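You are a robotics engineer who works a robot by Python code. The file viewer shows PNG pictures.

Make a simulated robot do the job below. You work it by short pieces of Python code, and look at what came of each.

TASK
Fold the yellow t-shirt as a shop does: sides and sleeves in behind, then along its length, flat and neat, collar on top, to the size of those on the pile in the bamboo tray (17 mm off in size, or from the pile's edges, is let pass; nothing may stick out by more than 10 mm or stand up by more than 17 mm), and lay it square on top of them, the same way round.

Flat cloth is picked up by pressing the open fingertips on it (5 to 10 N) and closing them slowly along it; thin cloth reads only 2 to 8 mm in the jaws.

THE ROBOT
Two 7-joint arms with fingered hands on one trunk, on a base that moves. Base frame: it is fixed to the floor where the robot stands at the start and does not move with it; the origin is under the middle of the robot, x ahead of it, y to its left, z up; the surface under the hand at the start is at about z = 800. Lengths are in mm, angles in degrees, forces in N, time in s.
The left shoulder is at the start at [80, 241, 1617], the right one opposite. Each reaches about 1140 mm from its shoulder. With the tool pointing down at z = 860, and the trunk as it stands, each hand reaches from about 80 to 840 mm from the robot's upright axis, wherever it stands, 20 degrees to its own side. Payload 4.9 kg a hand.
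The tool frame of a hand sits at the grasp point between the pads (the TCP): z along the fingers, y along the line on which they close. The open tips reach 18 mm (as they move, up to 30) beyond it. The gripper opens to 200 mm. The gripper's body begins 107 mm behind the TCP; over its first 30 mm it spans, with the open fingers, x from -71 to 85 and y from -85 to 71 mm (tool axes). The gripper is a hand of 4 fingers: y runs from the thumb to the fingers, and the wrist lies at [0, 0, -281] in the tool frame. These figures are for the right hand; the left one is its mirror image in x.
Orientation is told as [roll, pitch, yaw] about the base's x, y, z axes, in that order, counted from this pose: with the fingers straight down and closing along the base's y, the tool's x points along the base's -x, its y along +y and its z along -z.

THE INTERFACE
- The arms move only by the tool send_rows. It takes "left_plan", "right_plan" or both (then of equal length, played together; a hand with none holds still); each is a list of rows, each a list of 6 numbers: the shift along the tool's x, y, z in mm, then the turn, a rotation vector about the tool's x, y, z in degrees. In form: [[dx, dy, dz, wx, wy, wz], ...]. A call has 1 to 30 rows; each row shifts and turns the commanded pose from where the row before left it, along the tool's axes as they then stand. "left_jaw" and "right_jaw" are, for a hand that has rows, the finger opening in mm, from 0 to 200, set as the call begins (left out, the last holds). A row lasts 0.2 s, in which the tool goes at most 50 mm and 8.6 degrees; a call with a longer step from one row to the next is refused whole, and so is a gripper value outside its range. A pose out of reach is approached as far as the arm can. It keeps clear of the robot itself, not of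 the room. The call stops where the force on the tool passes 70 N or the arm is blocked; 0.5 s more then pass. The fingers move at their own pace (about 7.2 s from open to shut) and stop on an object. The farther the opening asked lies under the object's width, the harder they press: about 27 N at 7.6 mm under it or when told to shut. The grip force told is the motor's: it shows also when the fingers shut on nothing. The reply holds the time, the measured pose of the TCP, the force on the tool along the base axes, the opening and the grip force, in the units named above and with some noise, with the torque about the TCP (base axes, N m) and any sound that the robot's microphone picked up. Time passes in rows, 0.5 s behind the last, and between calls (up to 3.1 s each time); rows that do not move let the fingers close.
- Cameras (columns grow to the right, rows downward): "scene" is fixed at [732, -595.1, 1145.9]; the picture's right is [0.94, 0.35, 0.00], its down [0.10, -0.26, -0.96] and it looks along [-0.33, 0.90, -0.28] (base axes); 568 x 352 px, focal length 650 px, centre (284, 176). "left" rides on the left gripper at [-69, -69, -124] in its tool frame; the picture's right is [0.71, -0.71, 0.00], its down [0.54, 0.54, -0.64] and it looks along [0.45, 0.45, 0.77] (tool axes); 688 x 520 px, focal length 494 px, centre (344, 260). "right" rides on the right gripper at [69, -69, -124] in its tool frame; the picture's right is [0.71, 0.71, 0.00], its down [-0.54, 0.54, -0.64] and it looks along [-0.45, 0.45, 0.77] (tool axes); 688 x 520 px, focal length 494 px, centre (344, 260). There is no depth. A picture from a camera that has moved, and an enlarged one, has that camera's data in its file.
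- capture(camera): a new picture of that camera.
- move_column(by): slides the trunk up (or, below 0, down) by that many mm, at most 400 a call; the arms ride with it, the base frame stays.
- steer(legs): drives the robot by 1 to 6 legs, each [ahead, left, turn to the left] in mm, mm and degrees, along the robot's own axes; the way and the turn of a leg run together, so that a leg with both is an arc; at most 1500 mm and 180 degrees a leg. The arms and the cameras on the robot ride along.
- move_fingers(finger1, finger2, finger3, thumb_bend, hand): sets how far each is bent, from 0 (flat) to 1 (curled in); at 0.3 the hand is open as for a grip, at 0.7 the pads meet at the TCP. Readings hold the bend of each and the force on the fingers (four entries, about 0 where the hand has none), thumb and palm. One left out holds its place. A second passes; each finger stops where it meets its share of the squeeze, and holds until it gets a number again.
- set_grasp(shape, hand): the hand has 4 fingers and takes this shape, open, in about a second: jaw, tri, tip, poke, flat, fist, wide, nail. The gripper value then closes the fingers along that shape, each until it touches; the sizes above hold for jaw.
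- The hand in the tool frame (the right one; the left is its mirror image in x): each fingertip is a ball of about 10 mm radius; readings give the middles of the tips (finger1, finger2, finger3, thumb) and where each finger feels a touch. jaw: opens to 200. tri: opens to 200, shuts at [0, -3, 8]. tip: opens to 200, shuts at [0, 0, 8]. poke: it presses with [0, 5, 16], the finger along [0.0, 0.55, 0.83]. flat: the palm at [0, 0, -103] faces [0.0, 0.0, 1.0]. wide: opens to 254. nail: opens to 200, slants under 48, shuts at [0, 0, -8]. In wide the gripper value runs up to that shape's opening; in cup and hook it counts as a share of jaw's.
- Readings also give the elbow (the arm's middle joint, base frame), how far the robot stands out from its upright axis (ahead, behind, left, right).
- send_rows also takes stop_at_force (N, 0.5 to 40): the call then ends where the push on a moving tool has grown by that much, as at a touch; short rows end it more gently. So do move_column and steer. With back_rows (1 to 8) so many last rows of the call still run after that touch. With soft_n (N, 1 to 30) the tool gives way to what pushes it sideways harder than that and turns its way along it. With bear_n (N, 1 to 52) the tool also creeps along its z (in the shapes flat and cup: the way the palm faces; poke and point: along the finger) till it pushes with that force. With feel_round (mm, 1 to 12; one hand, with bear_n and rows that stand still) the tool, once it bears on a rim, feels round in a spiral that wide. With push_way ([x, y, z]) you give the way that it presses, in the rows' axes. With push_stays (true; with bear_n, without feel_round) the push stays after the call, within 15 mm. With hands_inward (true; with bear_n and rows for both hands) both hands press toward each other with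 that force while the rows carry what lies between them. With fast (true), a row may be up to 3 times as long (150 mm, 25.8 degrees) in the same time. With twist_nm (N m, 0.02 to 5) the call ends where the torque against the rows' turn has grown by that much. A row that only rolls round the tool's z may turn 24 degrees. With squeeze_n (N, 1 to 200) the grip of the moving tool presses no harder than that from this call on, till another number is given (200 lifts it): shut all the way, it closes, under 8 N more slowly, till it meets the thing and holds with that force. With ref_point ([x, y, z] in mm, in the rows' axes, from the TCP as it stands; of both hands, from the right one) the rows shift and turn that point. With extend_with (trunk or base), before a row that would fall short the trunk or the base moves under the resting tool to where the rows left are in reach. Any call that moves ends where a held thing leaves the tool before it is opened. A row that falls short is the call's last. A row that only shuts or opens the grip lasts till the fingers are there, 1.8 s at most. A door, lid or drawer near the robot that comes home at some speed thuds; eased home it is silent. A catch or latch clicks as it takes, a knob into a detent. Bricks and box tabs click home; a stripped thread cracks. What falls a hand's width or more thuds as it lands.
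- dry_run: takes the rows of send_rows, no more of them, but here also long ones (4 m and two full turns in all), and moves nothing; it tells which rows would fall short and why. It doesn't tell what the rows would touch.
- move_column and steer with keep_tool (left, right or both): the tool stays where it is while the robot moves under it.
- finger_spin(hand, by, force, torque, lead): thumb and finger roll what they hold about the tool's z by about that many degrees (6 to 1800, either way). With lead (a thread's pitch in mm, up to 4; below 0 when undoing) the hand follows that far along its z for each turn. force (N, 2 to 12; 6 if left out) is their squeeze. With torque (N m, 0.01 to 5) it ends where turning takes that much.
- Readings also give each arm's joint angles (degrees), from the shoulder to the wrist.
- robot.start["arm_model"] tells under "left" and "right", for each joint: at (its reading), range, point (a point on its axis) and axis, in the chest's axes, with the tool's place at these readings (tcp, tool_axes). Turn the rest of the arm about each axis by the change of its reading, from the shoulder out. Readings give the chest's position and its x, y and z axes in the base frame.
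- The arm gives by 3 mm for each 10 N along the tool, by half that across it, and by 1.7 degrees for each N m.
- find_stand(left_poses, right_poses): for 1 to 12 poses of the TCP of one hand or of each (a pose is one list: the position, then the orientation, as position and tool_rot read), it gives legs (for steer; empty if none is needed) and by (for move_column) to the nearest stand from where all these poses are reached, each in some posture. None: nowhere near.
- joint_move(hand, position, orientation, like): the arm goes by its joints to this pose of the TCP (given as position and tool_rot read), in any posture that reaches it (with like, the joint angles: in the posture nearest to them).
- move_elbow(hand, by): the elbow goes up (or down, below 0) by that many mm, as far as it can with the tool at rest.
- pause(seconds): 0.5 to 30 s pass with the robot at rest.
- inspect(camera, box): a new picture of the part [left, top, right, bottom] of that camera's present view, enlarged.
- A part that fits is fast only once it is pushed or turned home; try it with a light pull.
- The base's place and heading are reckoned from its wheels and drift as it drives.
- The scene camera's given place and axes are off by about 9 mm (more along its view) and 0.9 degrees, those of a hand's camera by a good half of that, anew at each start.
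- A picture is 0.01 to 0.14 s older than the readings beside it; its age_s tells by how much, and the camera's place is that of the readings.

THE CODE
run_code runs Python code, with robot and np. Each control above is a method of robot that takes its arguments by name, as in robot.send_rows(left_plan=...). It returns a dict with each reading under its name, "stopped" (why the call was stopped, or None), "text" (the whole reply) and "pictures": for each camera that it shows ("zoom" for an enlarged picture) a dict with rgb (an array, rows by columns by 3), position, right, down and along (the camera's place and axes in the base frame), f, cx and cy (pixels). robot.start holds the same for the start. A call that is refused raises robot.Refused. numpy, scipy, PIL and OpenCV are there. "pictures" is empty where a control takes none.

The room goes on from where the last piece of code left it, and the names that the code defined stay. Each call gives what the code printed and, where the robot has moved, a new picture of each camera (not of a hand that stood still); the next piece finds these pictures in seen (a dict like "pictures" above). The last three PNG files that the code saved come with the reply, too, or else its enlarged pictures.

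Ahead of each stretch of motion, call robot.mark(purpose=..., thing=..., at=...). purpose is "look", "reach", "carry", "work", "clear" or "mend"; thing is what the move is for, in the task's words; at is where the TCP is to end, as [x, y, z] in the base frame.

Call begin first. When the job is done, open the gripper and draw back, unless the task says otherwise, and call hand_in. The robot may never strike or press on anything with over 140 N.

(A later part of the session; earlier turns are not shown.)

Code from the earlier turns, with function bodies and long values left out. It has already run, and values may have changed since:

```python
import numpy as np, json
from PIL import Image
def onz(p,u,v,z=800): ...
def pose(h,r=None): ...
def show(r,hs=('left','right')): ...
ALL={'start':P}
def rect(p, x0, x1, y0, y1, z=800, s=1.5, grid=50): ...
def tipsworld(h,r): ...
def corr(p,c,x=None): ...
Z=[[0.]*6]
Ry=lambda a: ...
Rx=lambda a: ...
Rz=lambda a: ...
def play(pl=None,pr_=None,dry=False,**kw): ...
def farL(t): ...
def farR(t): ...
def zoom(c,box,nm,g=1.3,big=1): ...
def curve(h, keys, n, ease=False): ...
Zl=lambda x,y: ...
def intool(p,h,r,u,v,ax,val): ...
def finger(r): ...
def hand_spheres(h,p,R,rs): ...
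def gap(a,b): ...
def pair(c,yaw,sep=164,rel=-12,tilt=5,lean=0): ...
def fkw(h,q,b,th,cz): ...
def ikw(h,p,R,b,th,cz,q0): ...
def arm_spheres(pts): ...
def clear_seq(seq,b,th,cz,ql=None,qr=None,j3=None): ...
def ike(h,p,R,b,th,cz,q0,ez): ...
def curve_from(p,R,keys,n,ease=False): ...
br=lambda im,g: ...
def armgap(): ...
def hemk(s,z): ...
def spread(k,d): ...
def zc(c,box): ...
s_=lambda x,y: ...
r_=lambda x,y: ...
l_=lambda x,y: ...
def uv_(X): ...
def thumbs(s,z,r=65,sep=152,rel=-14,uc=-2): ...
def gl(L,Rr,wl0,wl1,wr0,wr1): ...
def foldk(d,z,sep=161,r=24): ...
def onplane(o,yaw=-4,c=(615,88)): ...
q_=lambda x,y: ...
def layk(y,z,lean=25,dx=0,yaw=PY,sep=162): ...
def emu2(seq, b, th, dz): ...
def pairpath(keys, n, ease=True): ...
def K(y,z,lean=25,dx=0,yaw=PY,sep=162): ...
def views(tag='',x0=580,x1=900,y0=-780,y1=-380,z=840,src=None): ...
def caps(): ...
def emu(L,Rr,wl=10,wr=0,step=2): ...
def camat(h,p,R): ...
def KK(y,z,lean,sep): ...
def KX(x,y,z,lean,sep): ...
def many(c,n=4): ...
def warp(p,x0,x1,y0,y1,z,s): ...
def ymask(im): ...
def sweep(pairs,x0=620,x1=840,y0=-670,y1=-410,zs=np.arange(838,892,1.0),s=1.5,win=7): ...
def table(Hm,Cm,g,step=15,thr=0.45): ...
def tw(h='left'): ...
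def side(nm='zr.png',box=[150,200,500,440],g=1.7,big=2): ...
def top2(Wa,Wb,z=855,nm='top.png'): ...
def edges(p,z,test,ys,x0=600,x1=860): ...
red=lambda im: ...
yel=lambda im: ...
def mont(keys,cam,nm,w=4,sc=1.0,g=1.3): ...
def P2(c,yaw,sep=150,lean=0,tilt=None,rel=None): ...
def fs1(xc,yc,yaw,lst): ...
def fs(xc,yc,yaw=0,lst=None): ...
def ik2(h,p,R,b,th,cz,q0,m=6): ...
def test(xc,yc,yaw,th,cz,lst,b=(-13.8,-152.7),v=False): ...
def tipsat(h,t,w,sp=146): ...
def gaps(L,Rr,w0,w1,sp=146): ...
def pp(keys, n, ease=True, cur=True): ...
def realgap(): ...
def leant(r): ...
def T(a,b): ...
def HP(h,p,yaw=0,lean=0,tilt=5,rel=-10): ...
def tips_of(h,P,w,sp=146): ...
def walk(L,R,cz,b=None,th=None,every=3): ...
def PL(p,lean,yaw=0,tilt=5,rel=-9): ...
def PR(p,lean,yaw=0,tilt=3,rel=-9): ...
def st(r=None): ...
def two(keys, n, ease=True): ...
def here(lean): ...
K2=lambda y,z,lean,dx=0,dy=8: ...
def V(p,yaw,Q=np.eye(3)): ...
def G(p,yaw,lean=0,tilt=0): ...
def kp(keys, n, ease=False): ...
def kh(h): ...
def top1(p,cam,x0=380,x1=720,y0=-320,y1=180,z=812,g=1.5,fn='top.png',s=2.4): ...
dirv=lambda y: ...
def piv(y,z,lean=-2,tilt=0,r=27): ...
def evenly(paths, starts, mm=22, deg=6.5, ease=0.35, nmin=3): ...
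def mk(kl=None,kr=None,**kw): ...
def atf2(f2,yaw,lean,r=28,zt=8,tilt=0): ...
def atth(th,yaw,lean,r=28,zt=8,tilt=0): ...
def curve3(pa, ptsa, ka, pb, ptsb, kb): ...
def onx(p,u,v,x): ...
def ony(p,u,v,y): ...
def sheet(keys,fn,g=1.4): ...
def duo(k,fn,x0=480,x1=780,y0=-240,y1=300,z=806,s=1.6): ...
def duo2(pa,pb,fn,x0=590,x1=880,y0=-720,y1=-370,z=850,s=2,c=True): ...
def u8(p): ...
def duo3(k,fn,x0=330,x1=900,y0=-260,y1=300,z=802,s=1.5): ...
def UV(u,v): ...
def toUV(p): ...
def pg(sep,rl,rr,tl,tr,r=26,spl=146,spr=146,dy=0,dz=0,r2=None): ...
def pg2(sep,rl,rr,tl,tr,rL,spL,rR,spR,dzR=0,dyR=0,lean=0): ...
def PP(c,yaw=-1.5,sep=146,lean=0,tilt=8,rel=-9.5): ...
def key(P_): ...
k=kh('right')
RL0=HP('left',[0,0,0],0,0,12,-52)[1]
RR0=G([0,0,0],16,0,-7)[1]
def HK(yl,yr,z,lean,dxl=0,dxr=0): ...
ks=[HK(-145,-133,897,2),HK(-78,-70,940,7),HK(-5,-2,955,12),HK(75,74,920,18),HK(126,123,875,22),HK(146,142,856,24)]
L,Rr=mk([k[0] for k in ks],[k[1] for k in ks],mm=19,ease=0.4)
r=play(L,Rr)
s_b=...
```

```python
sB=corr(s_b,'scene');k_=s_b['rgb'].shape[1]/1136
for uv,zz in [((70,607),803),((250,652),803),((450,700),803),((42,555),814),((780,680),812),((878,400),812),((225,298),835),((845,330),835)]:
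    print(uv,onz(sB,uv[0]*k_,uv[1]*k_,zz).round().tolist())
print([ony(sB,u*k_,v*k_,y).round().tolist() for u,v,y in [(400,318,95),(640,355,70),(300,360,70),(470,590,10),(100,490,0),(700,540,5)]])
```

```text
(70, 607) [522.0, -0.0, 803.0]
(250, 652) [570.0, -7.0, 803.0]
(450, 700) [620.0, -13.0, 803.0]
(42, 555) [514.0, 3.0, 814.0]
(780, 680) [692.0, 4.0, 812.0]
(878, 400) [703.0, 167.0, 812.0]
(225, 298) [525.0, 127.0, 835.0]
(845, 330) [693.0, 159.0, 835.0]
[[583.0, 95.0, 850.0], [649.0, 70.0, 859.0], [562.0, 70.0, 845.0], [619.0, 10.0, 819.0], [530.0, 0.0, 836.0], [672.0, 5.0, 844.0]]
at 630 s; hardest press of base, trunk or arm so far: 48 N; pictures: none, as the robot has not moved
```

```python
ks=[HK(157,153,853,24)]
L,Rr=mk([k[0] for k in ks],[k[1] for k in ks],mm=4,ease=0.3)
r=play(L,Rr)
def TH_(y,zb,lean,r_=20,xl=679,xr=547,dy=0):
    out=[]
    for R0,x,yy in ((RL0,xl,y+dy),(RR0,xr,y)):
        R=Rx(-lean)@R0;p=np.array([x+(yy-140)*0.035,yy,zb+10])-R@np.array([0,-r_,8.]);out.append(key((p,R)))
    return out
robot.mark(purpose='work',thing='smooth the hem of the yellow t-shirt out',at=[697,228,842])
A_=[TH_(139,838,10,16,xl=679,xr=544),TH_(140,829,-6)];B_=[TH_(165,826,-8),TH_(195,821,-8),TH_(216,820,-6)];C_=[TH_(226,832,-4),TH_(222,862,0)]
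L=[pose('left')]+kp([kh('left')]+[k[0] for k in A_],6)+kp([A_[-1][0]]+[k[0] for k in B_+C_],16)
Rr=[pose('right')]+kp([kh('right')]+[k[1] for k in A_],6)+kp([A_[-1][1]]+[k[1] for k in B_+C_],16)
gaps(L,Rr,(0,0),(20,20));walk(L,Rr,1361,every=5)
for i in (0,3,6,10,14): print(tips_of('left',L[i],20)[[1,3]].tolist(),tips_of('right',Rr[i],20)[[1,3]].tolist())
```

```text
t 634.6 stopped None
left pos [691.1, 156.6, 852.5] rot [-24.0, -11.9, -52.0] F [1.2, -1.8, 1.5] w 1.3 gf 18.0 ff [0.0, 0.0, 0.0, 0.1, 0.0, 0.0] 
   tips [[-115.1, 0.7, 6.3], [0.5, 3.2, 8.0], [114.6, -0.4, 7.4], [1.0, -14.7, 7.8]] q [39.9, 51.1, -72.1, 78.4, 74.6, -94.3, 67.3]
right pos [542.7, 152.6, 852.6] rot [-23.2, 0.3, 17.7] F [-1.9, -0.2, 0.3] w 1.5 gf 18.2 ff [0.0, 0.1, 0.0, 0.1, 0.0, 0.0] 
   tips [[116.1, -0.3, 5.9], [1.4, 12.3, 8.3], [-116.0, -0.3, 5.9], [0.2, -10.8, 8.0]] q [-7.9, 75.9, -105.6, 82.4, 72.3, -95.7, -12.8]
gap [21, 23, 19, 17, 16, 15, 15, 15, 15, 15, 15, 15, 15, 15, 15, 15, 15, 15, 15, 15, 15, 15, 15]
maxx 801 low [803, 818]
0 l e0 elb[371, 440, 1092] q[39, 51, -72, 77, 75, -94, 66] r e0 elb[493, -135, 1241] q[-8, 76, -106, 81, 72, -95, -14] 32
5 l e0 elb[424, 400, 1134] q[30, 58, -79, 76, 65, -101, 81] r e0 elb[497, -260, 1216] q[9, 72, -104, 99, 63, -78, -11] 76
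10 l e0 elb[429, 400, 1143] q[29, 60, -82, 74, 62, -103, 82] r e0 elb[490, -265, 1198] q[10, 69, -102, 98, 60, -72, -11] 79
15 l e0 elb[415, 427, 1140] q[34, 59, -83, 75, 62, -102, 78] r e0 elb[491, -216, 1199] q[3, 69, -101, 91, 62, -73, -11] 66
20 l e0 elb[407, 445, 1143] q[37, 60, -81, 77, 64, -102, 76] r e0 elb[494, -186, 1215] q[-1, 72, -99, 89, 65, -77, -11] 58
22 l e0 elb[404, 453, 1147] q[38, 60, -79, 78, 66, -103, 76] r e0 elb[498, -177, 1230] q[-2, 74, -98, 89, 67, -80, -11] 56
[[704.9, 163.3, 837.4], [674.0, 143.5, 853.3]] [[538.0, 167.1, 837.4], [549.2, 132.1, 853.1]]
[[706.7, 159.8, 838.3], [675.9, 136.7, 849.1]] [[534.0, 173.1, 842.0], [545.1, 135.2, 848.7]]
[[709.8, 165.2, 835.1], [679.0, 140.0, 839.0]] [[536.0, 178.2, 843.0], [547.0, 140.0, 839.0]]
[[711.0, 197.6, 831.8], [680.1, 172.3, 834.8]] [[537.1, 210.4, 840.2], [548.1, 172.3, 834.9]]
[[712.2, 232.2, 826.8], [681.3, 206.9, 830.2]] [[538.3, 245.1, 835.0], [549.3, 206.9, 830.1]]
at 635 s; hardest press of base, trunk or arm so far: 48 N; pictures: scene, right, left
```

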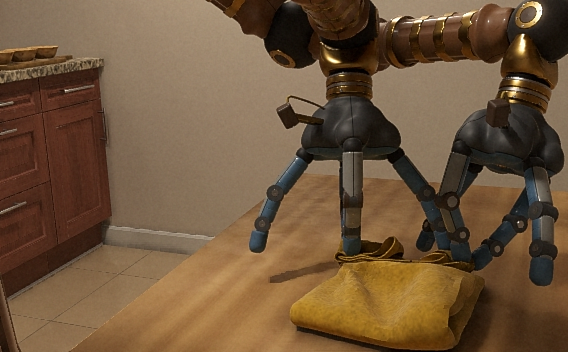

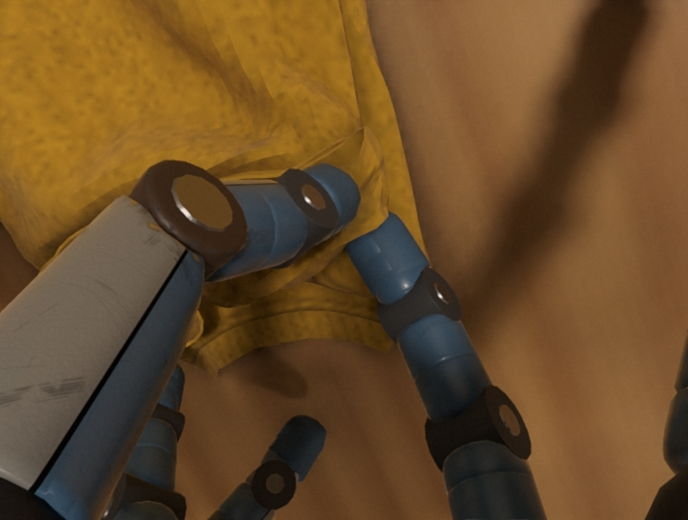

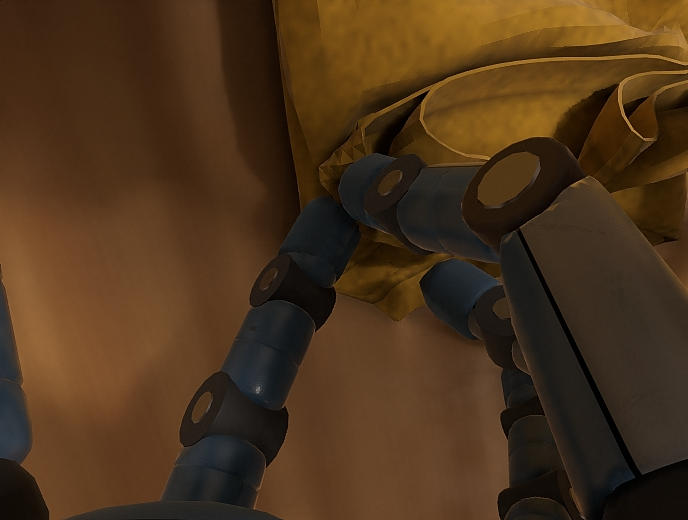

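```python
r=play(L[:7],Rr[:7],left_jaw=20,right_jaw=20)
print(tw('left')[[1,3]],tw('right')[[1,3]])
s_b=robot.inspect(camera='scene',box=[280,190,540,352])['pictures']['zoom'];br(Image.fromarray(s_b['rgb']),1.6).resize((1136,704),Image.BICUBIC).save('a.png')
```

```text
t 637.7 stopped None
left pos [696.2, 150.5, 844.6] rot [-5.8, 12.4, -52.2] F [0.1, -1.1, 1.5] w 19.3 gf 0.2 ff [0.0, 0.0, 0.0, 0.0, 0.0, 0.0] 
   tips [[-146.1, -0.3, -13.1], [-0.3, 19.7, 7.6], [146.1, -0.5, -13.0], [-0.1, -20.2, 7.6]] q [27.5, 59.6, -80.9, 75.6, 62.6, -103.1, 84.2]
right pos [541.2, 157.9, 849.8] rot [5.7, -8.7, 14.9] F [-1.8, 1.9, 2.1] w 20.8 gf 0.1 ff [0.0, 0.1, 0.0, 0.0, 0.0, 0.0] 
   tips [[146.1, 0.0, -12.6], [0.3, 19.0, 7.3], [-145.7, -0.4, -12.2], [-0.4, -19.8, 7.4]] q [12.4, 71.4, -104.1, 102.2, 60.5, -73.7, -9.4]
[[710.  163.4 835.2]
 [679.  138.6 839.2]] [[536.7 177.  844.4]
 [547.8 140.  840.6]]
at 638 s; hardest press of base, trunk or arm so far: 48 N; pictures: scene, right, left, a.png
```

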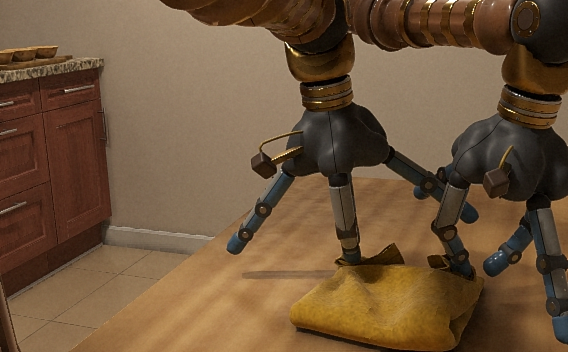

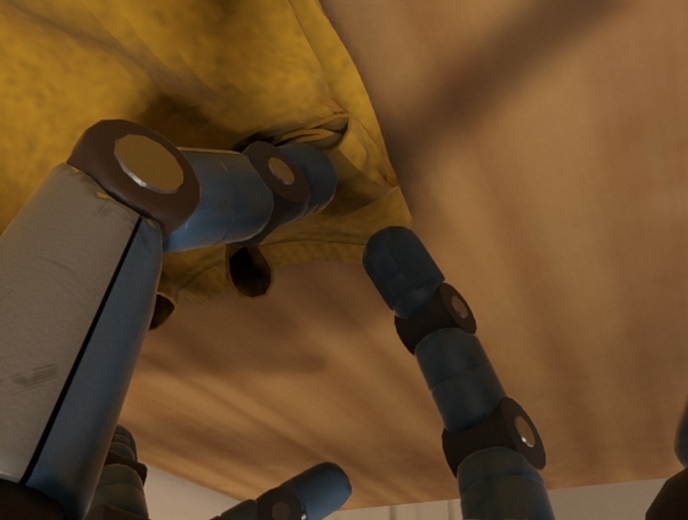

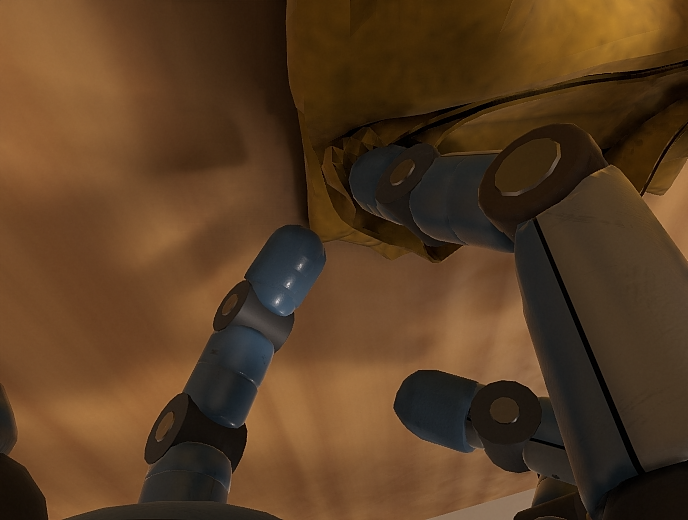

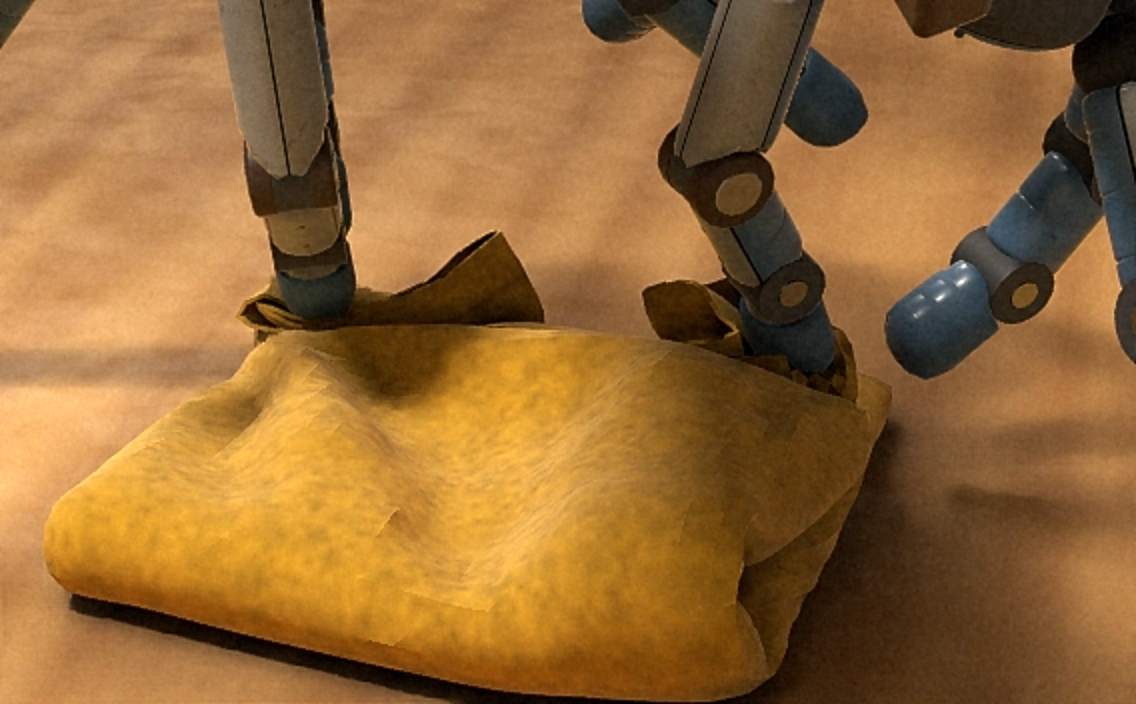

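```python
def scz(fn='a.png',box=[280,190,540,352],g=1.6):
    z=robot.inspect(camera='scene',box=box)['pictures']['zoom'];br(Image.fromarray(z['rgb']),g).resize((1136,704),Image.BICUBIC).save(fn);return corr(z,'scene')
r=play(L[7:14],Rr[7:14])
print(tw('left')[[1,3]],tw('right')[[1,3]]);sB=scz()
```

```text
t 640.3 stopped None
left pos [697.7, 212.3, 837.9] rot [-4.7, 13.3, -51.6] F [-0.3, -1.1, 1.4] w 19.3 gf 0.1 ff [0.0, 0.1, 0.0, 0.0, 0.0, 0.0] 
   tips [[-146.1, -0.3, -13.1], [-0.3, 19.7, 7.6], [146.1, -0.5, -13.0], [-0.1, -20.2, 7.6]] q [32.9, 59.4, -82.5, 76.6, 60.7, -103.3, 80.7]
right pos [542.4, 217.8, 840.9] rot [7.6, -9.2, 15.0] F [-1.6, -0.3, 1.3] w 20.8 gf 0.0 ff [0.0, 0.1, 0.1, 0.0, 0.1, 0.1] 
   tips [[146.1, 0.0, -12.6], [0.3, 19.0, 7.3], [-145.7, -0.4, -12.2], [-0.4, -19.8, 7.4]] q [5.7, 70.0, -102.1, 95.3, 60.5, -71.3, -9.7]
[[711.5 225.5 828.9]
 [680.6 200.4 832.1]] [[537.7 237.  836.2]
 [549.1 200.3 831.1]]
at 640 s; hardest press of base, trunk or arm so far: 48 N; pictures: scene, right, left, a.png
```

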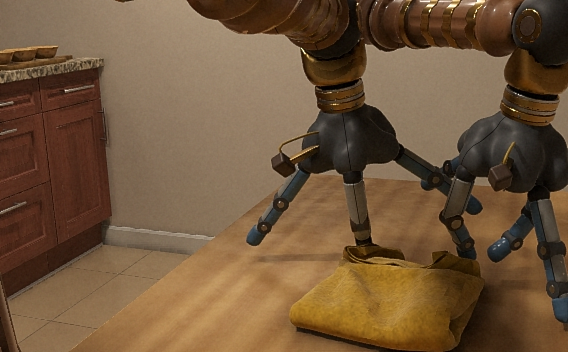

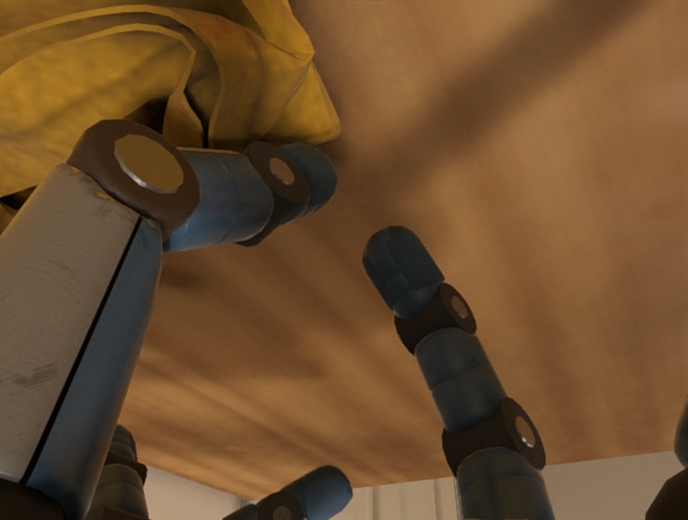

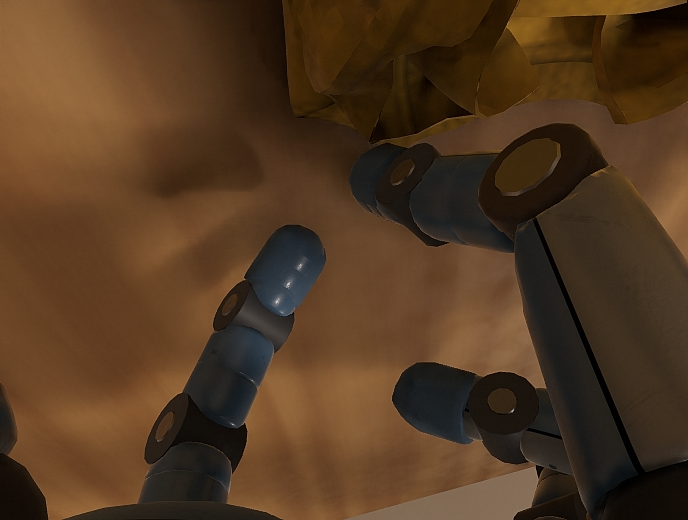

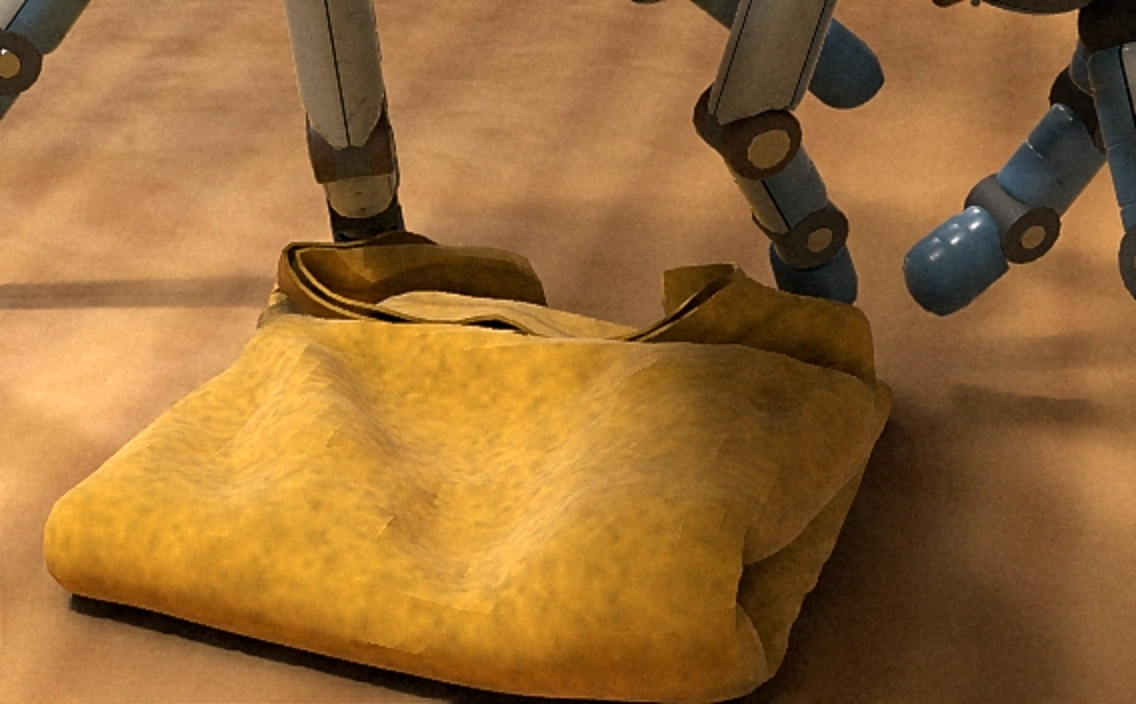

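```python
robot.mark(purpose='mend',thing='curled hem of the yellow t-shirt',at=[613,66,830])
KL=[[700,215,880,-48,0,8],[672,150,905,-28,0,3],[625,80,900,-8,0,0],[613,66,875,-2,-4,0]]
KR=[[530,215,885,10,0,-7],[450,185,912,-12,0,-6],[385,135,915,-36,0,-4],[372,110,905,-45,0,-3]]
L,Rr=mk(KL,KR,mm=16,deg=5,ease=0.3);print(len(L))
gaps(L,Rr,(20,20),(42,20));walk(L,Rr,1361,every=5)
r=play(L,Rr,left_jaw=42)
if r:
    st();realgap();P=caps();ALL['x4']=P
    zr=corr(zoom('right',[60,180,620,520],'b.png',1.7,big=1.6),'right');sB=scz()
```

```text
17
gap [16, 17, 19, 24, 23, 20, 17, 14, 13, 14, 14, 14, 15, 17, 23, 30, 37]
maxx 814 low [819, 831]
0 l e0 elb[416, 426, 1141] q[34, 60, -82, 78, 60, -103, 81] r e0 elb[495, -224, 1211] q[4, 71, -101, 94, 63, -74, -10] 64
5 l e0 elb[400, 446, 1133] q[37, 58, -79, 89, 58, -104, 96] r e0 elb[501, -207, 1231] q[2, 74, -98, 100, 66, -86, 10] 66
10 l e0 elb[388, 418, 1097] q[35, 52, -76, 98, 54, -107, 123] r e0 elb[493, -227, 1204] q[4, 70, -98, 112, 65, -94, 40] 80
15 l e0 elb[380, 386, 1070] q[31, 48, -77, 102, 48, -109, 146] r e0 elb[476, -272, 1166] q[11, 65, -99, 121, 63, -99, 64] 81
16 l e0 elb[383, 381, 1070] q[30, 48, -79, 101, 47, -109, 147] r e0 elb[473, -279, 1161] q[12, 64, -99, 122, 62, -99, 66] 81
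t 644.1 stopped None
left pos [612.4, 65.9, 874.5] rot [4.2, 0.1, -1.8] F [0.0, -0.4, 0.6] w 40.9 gf 0.1 ff [0.0, 0.1, 0.1, 0.0, 0.1, 0.0] 
   tips [[-146.1, -0.3, -13.1], [-0.3, 31.6, 9.0], [146.1, -0.5, -13.0], [-0.3, -30.9, 7.8]] q [31.6, 53.8, -84.7, 101.6, 52.8, -104.8, 152.2]
right pos [372.0, 108.7, 905.0] rot [0.2, -2.7, -45.1] F [-0.4, 0.7, 1.1] w 20.8 gf 0.0 ff [0.0, 0.1, 0.0, 0.0, 0.1, 0.1] 
   tips [[146.1, 0.0, -12.6], [0.3, 19.0, 7.3], [-145.7, -0.4, -12.2], [-0.4, -19.8, 7.4]] q [12.2, 64.0, -99.6, 122.5, 61.6, -98.7, 66.2]
elbows [400.0, 400.0, 1101.0] [472.0, -281.0, 1161.0] chest [-2.2, 2.8, 1362.7] base [-8.4, 2.2, 0.3] []
Larm 104 Rarm 152 hands 37 fk err [6, 5]
at 644 s; hardest press of base, trunk or arm so far: 48 N; pictures: scene, right, left, b.png, a.png
```

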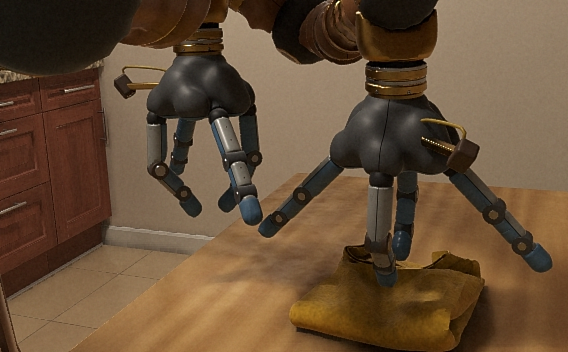

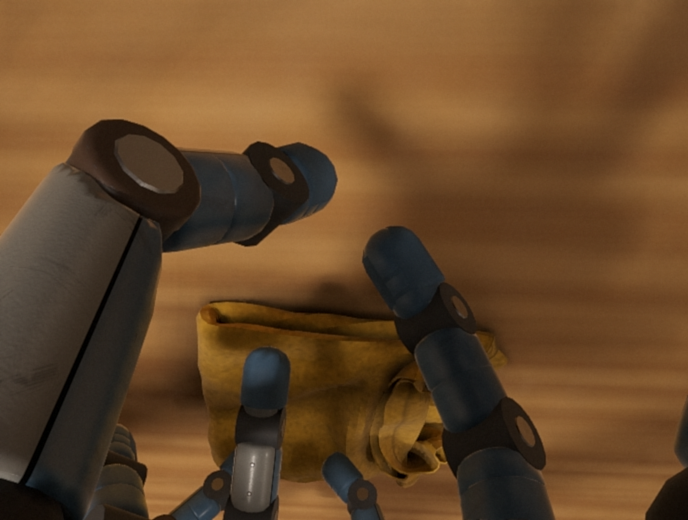

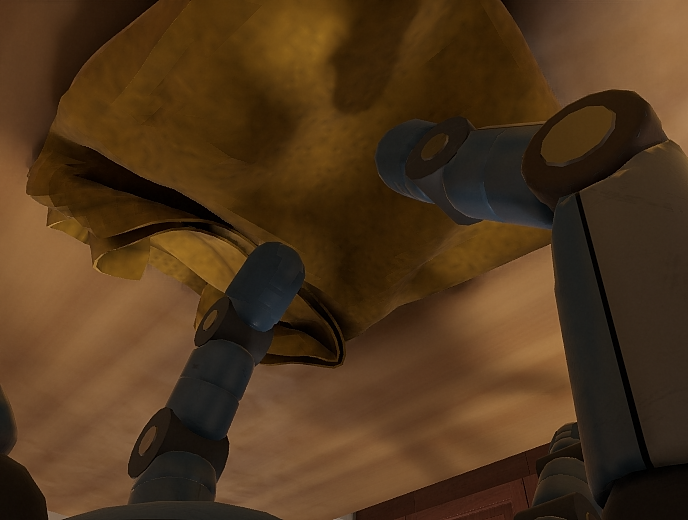

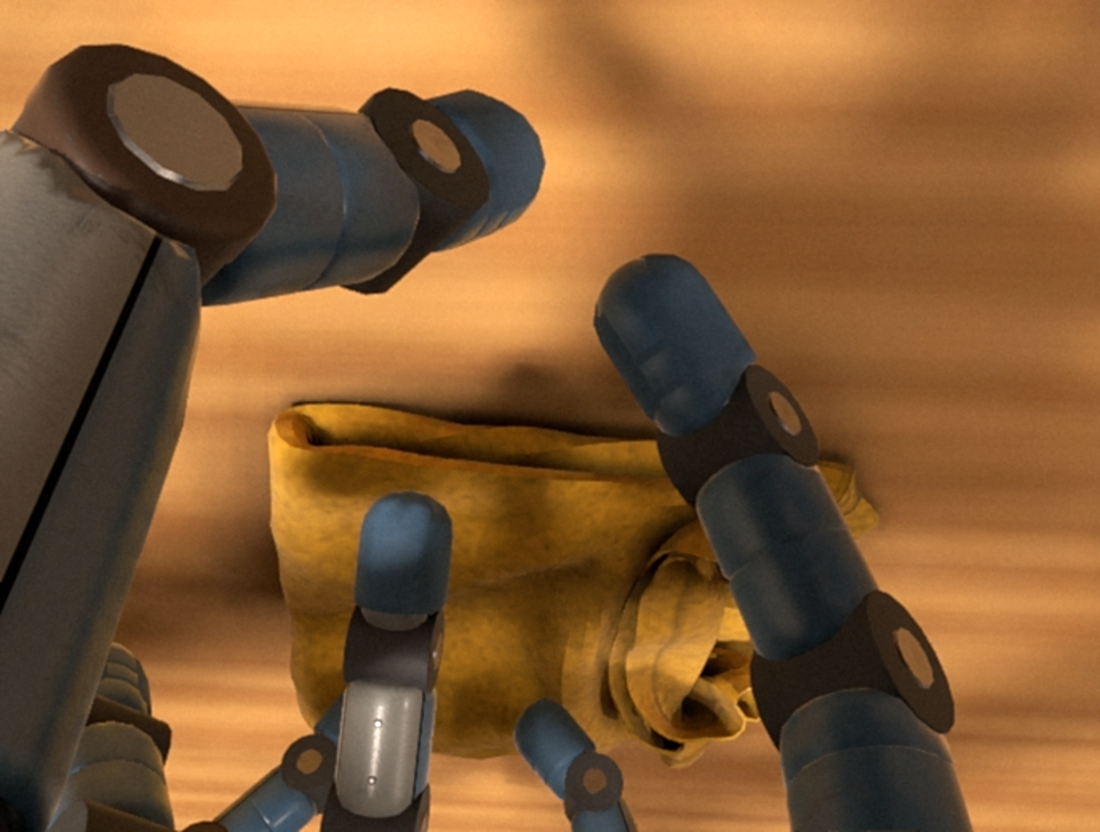

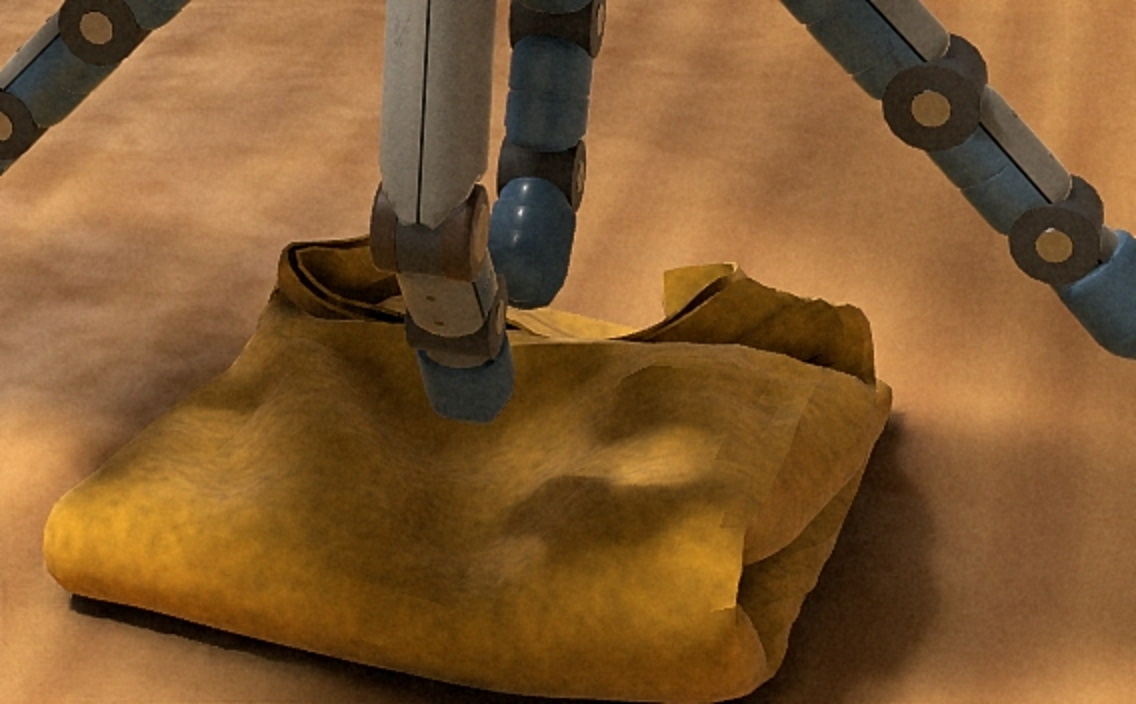

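```python
k_=zr['rgb'].shape[1]/1100
print([onx(zr,u*k_,v*k_,x).round().tolist() for u,v,x in [(612,670,615),(640,590,570),(270,430,515),(285,600,605),(320,440,518),(350,404,512),(850,465,533)]])
def two_tips(th,f2,yaw=-2):
    th=np.array(th,float);f2=np.array(f2,float);d=f2-th;lean=-np.degrees(np.arctan2(d[2],np.hypot(*d[:2])))
    R=G([0,0,0],yaw,lean,0)[1];return ((th+f2)/2-R@np.array([0,0,8.2]),R)
TP=[612,36,819]
P0=two_tips(TP,[614,98,825.5])
L,_=mk([key(P0)],None,mm=8,ease=0.5)
r=play(L,None);print(tw('left')[[1,3]]);sB=scz()
zr=corr(zoom('right',[160,260,560,520],'b.png',1.7,big=1.6),'right')
```

```text
[[615.0, 123.0, 841.0], [570.0, 131.0, 835.0], [515.0, 6.0, 814.0], [605.0, -4.0, 822.0], [518.0, 23.0, 815.0], [512.0, 32.0, 804.0], [533.0, 202.0, 808.0]]
t 645.6 stopped None
left pos [613.9, 65.7, 830.6] rot [5.7, 0.1, -2.2] F [-1.0, -0.4, 1.4] w 40.9 gf 0.0 ff [0.1, 0.1, 0.0, 0.0, 0.0, 0.0] 
   tips [[-146.1, -0.3, -13.1], [-0.3, 31.6, 9.0], [146.1, -0.5, -13.0], [-0.3, -30.9, 7.8]] q [31.0, 52.6, -87.9, 97.9, 50.0, -101.4, 151.2]
right pos [372.0, 109.1, 905.1] rot [0.1, -2.8, -45.0] F [-0.7, 0.6, 0.9] w 20.8 gf 0.0 ff [0.0, 0.1, 0.0, 0.0, 0.0, 0.0] 
   tips [[146.1, 0.0, -12.6], [0.3, 19.0, 7.3], [-145.7, -0.4, -12.2], [-0.4, -19.8, 7.4]] q [12.1, 64.1, -99.4, 122.5, 61.7, -98.8, 66.1]
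[[615.4  98.  824.8]
 [613.   35.7 819.8]]
at 646 s; hardest press of base, trunk or arm so far: 48 N; pictures: scene, left, a.png, b.png
```

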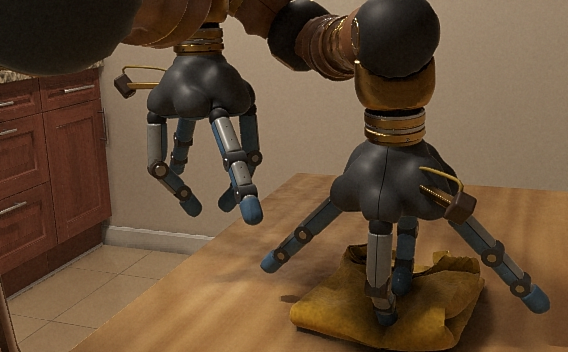

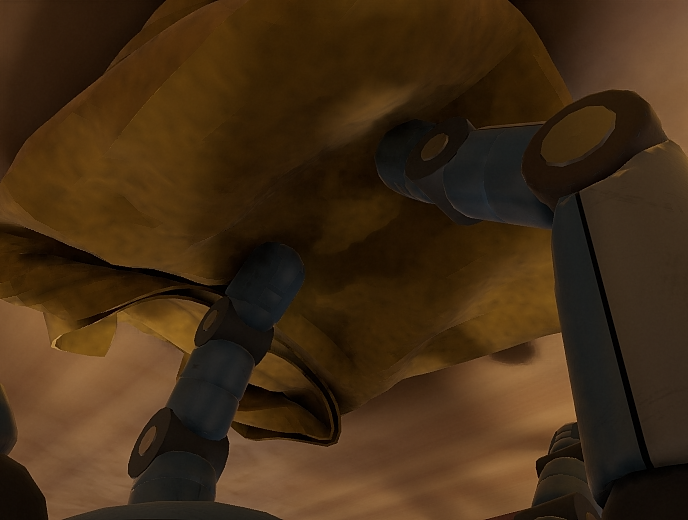

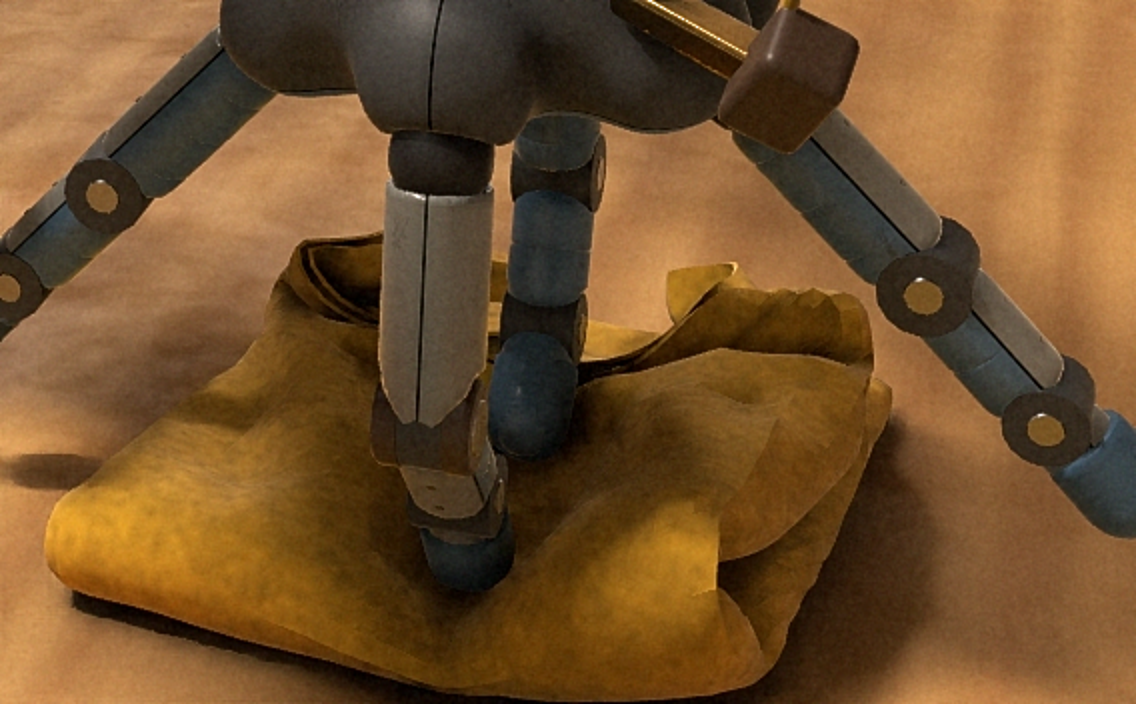

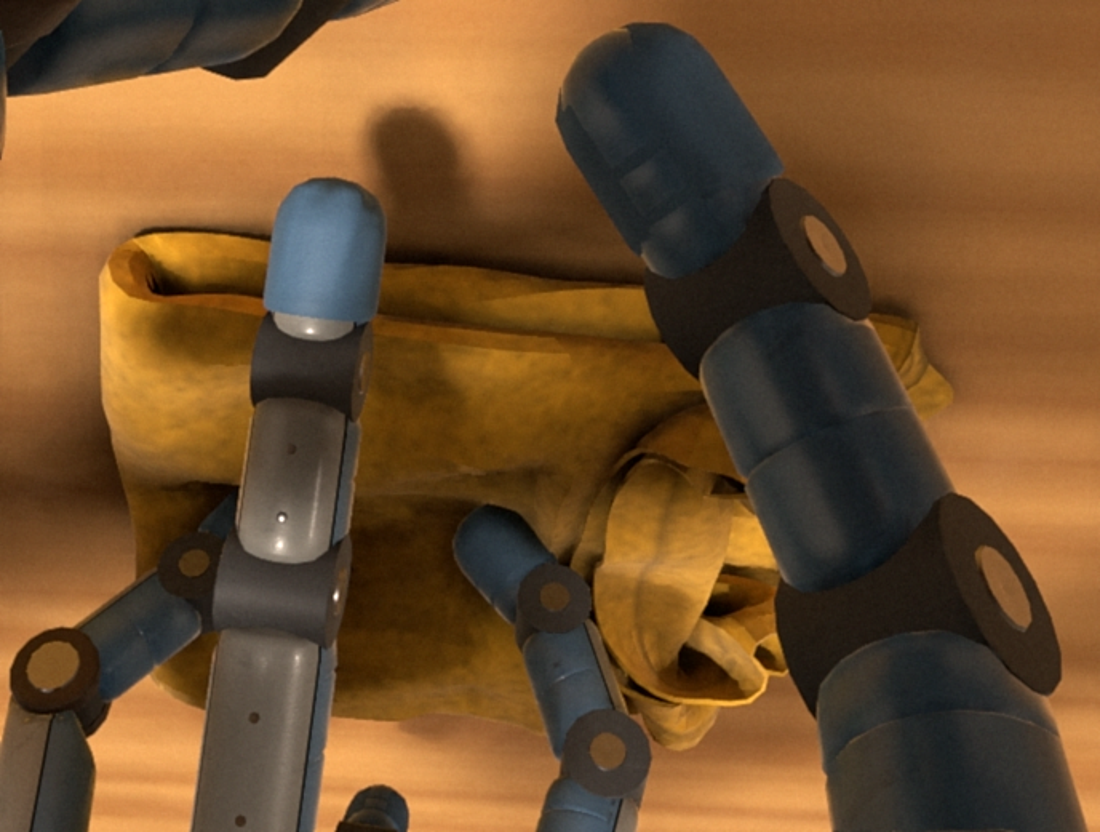

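```python
TP=[612.5,36,817]
L=[two_tips(TP,[615,98,824.5])]
for i in range(1,23):
    y=min(98+5.5*i,214);L.append(two_tips(TP,[615+(y-98)*0.035,y,824.5-2*max(0,(y-170)/44)]))
r=play(L,None,left_jaw=158);print(tw('left')[[1,3]]);sB=scz()
zr=corr(zoom('right',[160,260,560,520],'b.png',1.7,big=1.6),'right')
```

```text
t 650.9 stopped None
left pos [615.5, 125.6, 828.1] rot [2.2, 0.0, -2.2] F [0.9, -1.8, 1.2] w 157.9 gf 0.1 ff [0.0, 0.0, 0.0, 0.0, 0.0, 0.0] 
   tips [[-146.1, -0.3, -13.1], [-0.1, 89.0, 8.2], [146.1, -0.5, -13.0], [-0.2, -87.7, 8.1]] q [41.2, 51.2, -89.5, 101.5, 50.3, -99.3, 144.8]
right pos [372.1, 109.2, 905.1] rot [0.1, -2.8, -45.0] F [-0.8, 0.6, 1.2] w 20.8 gf 0.1 ff [0.0, 0.0, 0.0, 0.0, 0.0, 0.0] 
   tips [[146.1, 0.0, -12.6], [0.3, 19.0, 7.3], [-145.7, -0.4, -12.2], [-0.4, -19.8, 7.4]] q [12.1, 64.1, -99.5, 122.4, 61.7, -98.8, 66.1]
[[619.  214.8 823.3]
 [612.3  38.3 816.6]]
at 651 s; hardest press of base, trunk or arm so far: 48 N; pictures: scene, left, a.png, b.png
```

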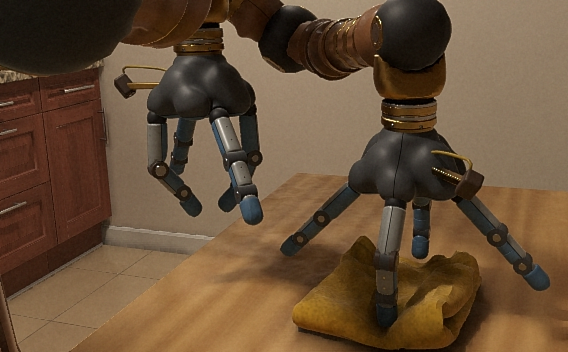

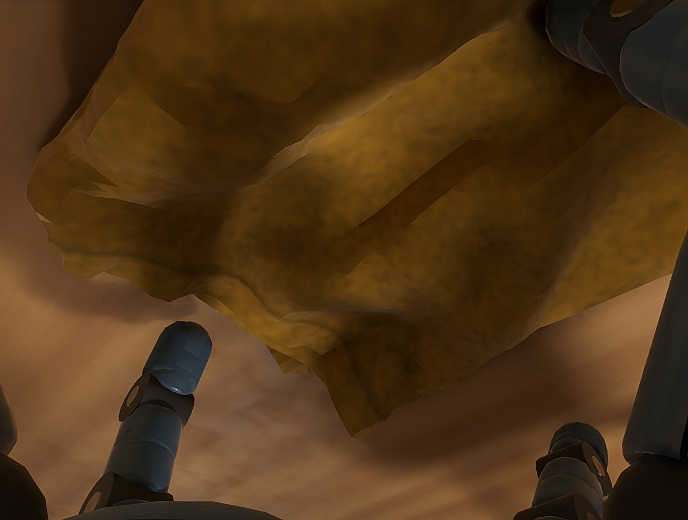

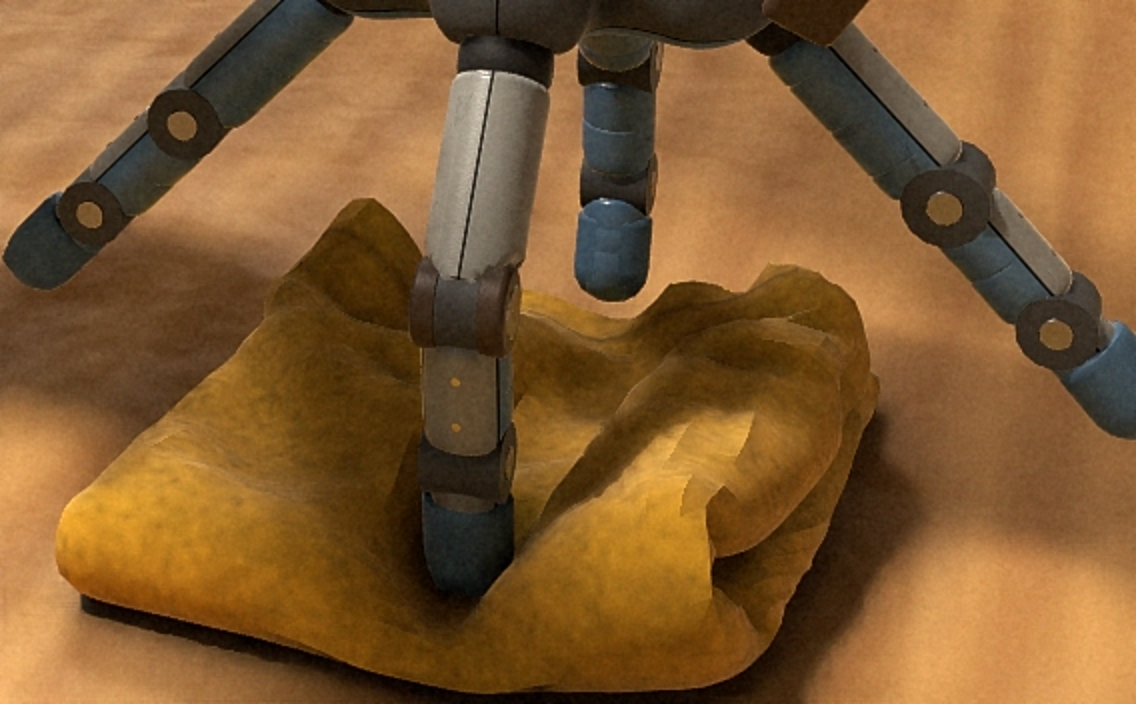

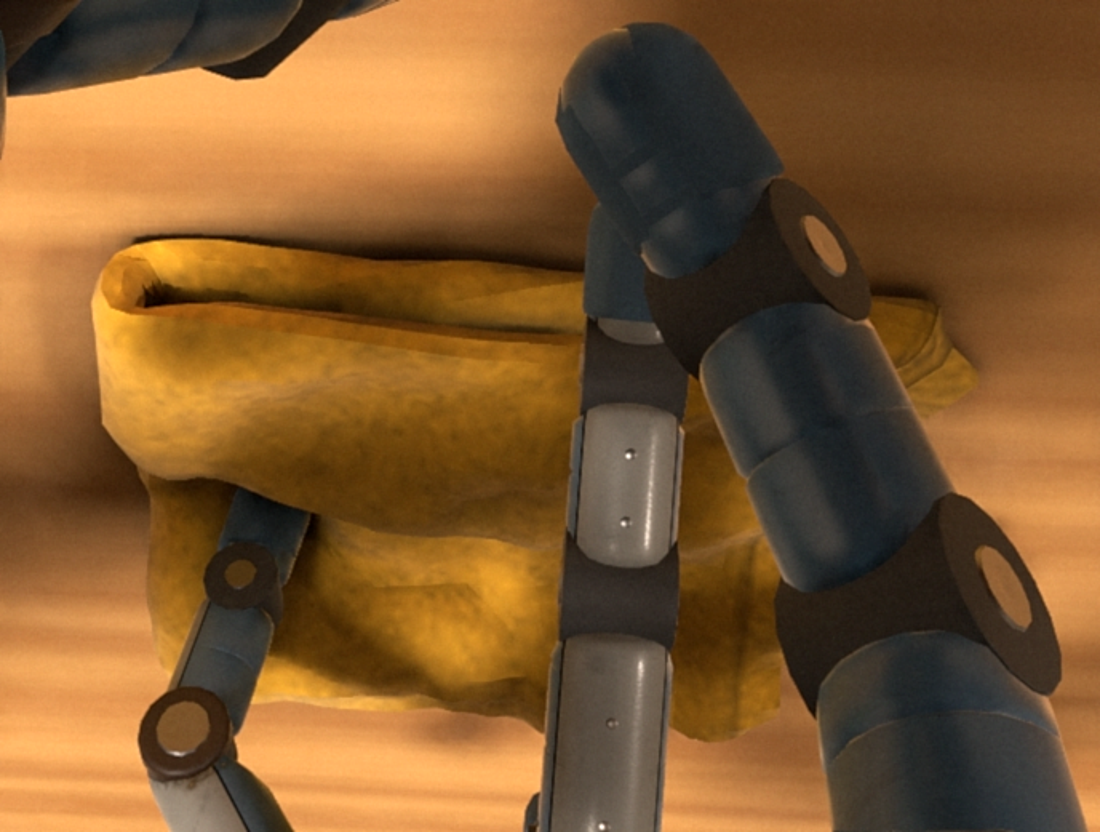

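```python
robot.mark(purpose='reach',thing='shoulder corners of the folded yellow t-shirt',at=[688,185,830])
k=kh('left')
L,Rr=mk([[616,126,862,-2,-2,0],[665,150,915,-7,0,3],[735,175,945,-10,0,8]],[[376,112,908,-44,0,-3],[410,140,925,-30,0,-5],[490,178,945,-10,0,-8]],mm=16,deg=5,ease=0.3);print(len(L))
gaps(L,Rr,(158,20),(44,44));walk(L,Rr,1361,every=4)
r=play(L,Rr,left_jaw=100,right_jaw=44)
if r:
    st();realgap();P=caps();ALL['x5']=P
    a_=br(rect(corr(P['left'],'left'),490,740,-40,260,z=812,s=2.6,grid=20),1.6);b_=br(rect(corr(P['right'],'right'),490,740,-40,260,z=812,s=2.6,grid=20),1.6)
    im=Image.new('RGB',(a_.width*2,a_.height));im.paste(a_,(0,0));im.paste(b_,(a_.width,0));im.save('top.png');sB=scz()
```

```text
13
gap [69, 58, 50, 48, 51, 56, 63, 55, 45, 35, 27, 19, 12]
maxx 890 low [818, 887]
0 l e0 elb[364, 443, 1086] q[41, 52, -89, 101, 51, -100, 145] r e0 elb[473, -280, 1162] q[12, 64, -99, 122, 62, -99, 65] 109
4 l e0 elb[383, 450, 1115] q[39, 56, -83, 100, 58, -103, 141] r e0 elb[483, -263, 1181] q[10, 67, -98, 119, 64, -98, 57] 129
8 l e0 elb[418, 441, 1157] q[35, 62, -78, 89, 64, -104, 131] r e0 elb[498, -239, 1217] q[6, 71, -96, 112, 66, -95, 39] 129
12 l e0 elb[445, 419, 1187] q[30, 66, -76, 78, 68, -104, 123] r e0 elb[506, -226, 1243] q[4, 75, -96, 106, 67, -92, 23] 105
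t 654.8 stopped None
left pos [734.7, 175.8, 944.2] rot [-0.2, 8.0, -9.7] F [-0.6, 0.1, 0.7] w 100.8 gf 0.2 ff [0.0, 0.1, 0.0, 0.0, 0.1, 0.0] 
   tips [[-146.5, -0.4, -14.7], [0.5, 59.1, 7.7], [146.1, -0.5, -13.0], [1.1, -60.2, 7.8]] q [31.7, 67.7, -79.1, 79.7, 70.6, -102.3, 125.3]
right pos [489.9, 178.0, 944.5] rot [-0.1, -7.8, -10.0] F [-2.6, 0.1, 1.3] w 43.5 gf 0.1 ff [0.0, 0.0, 0.0, 0.0, 0.1, 0.0] 
   tips [[146.1, 0.0, -12.6], [0.0, 31.2, 7.8], [-145.7, -0.4, -12.2], [0.6, -31.2, 7.4]] q [4.2, 75.0, -95.6, 106.8, 66.7, -92.3, 23.7]
elbows [446.0, 430.0, 1200.0] [505.0, -227.0, 1243.0] chest [-1.2, 4.1, 1362.4] base [-8.4, 2.2, 0.3] []
Larm 108 Rarm 241 hands 12 fk err [8, 6]
at 655 s; hardest press of base, trunk or arm so far: 48 N; pictures: scene, right, left, top.png, a.png
```

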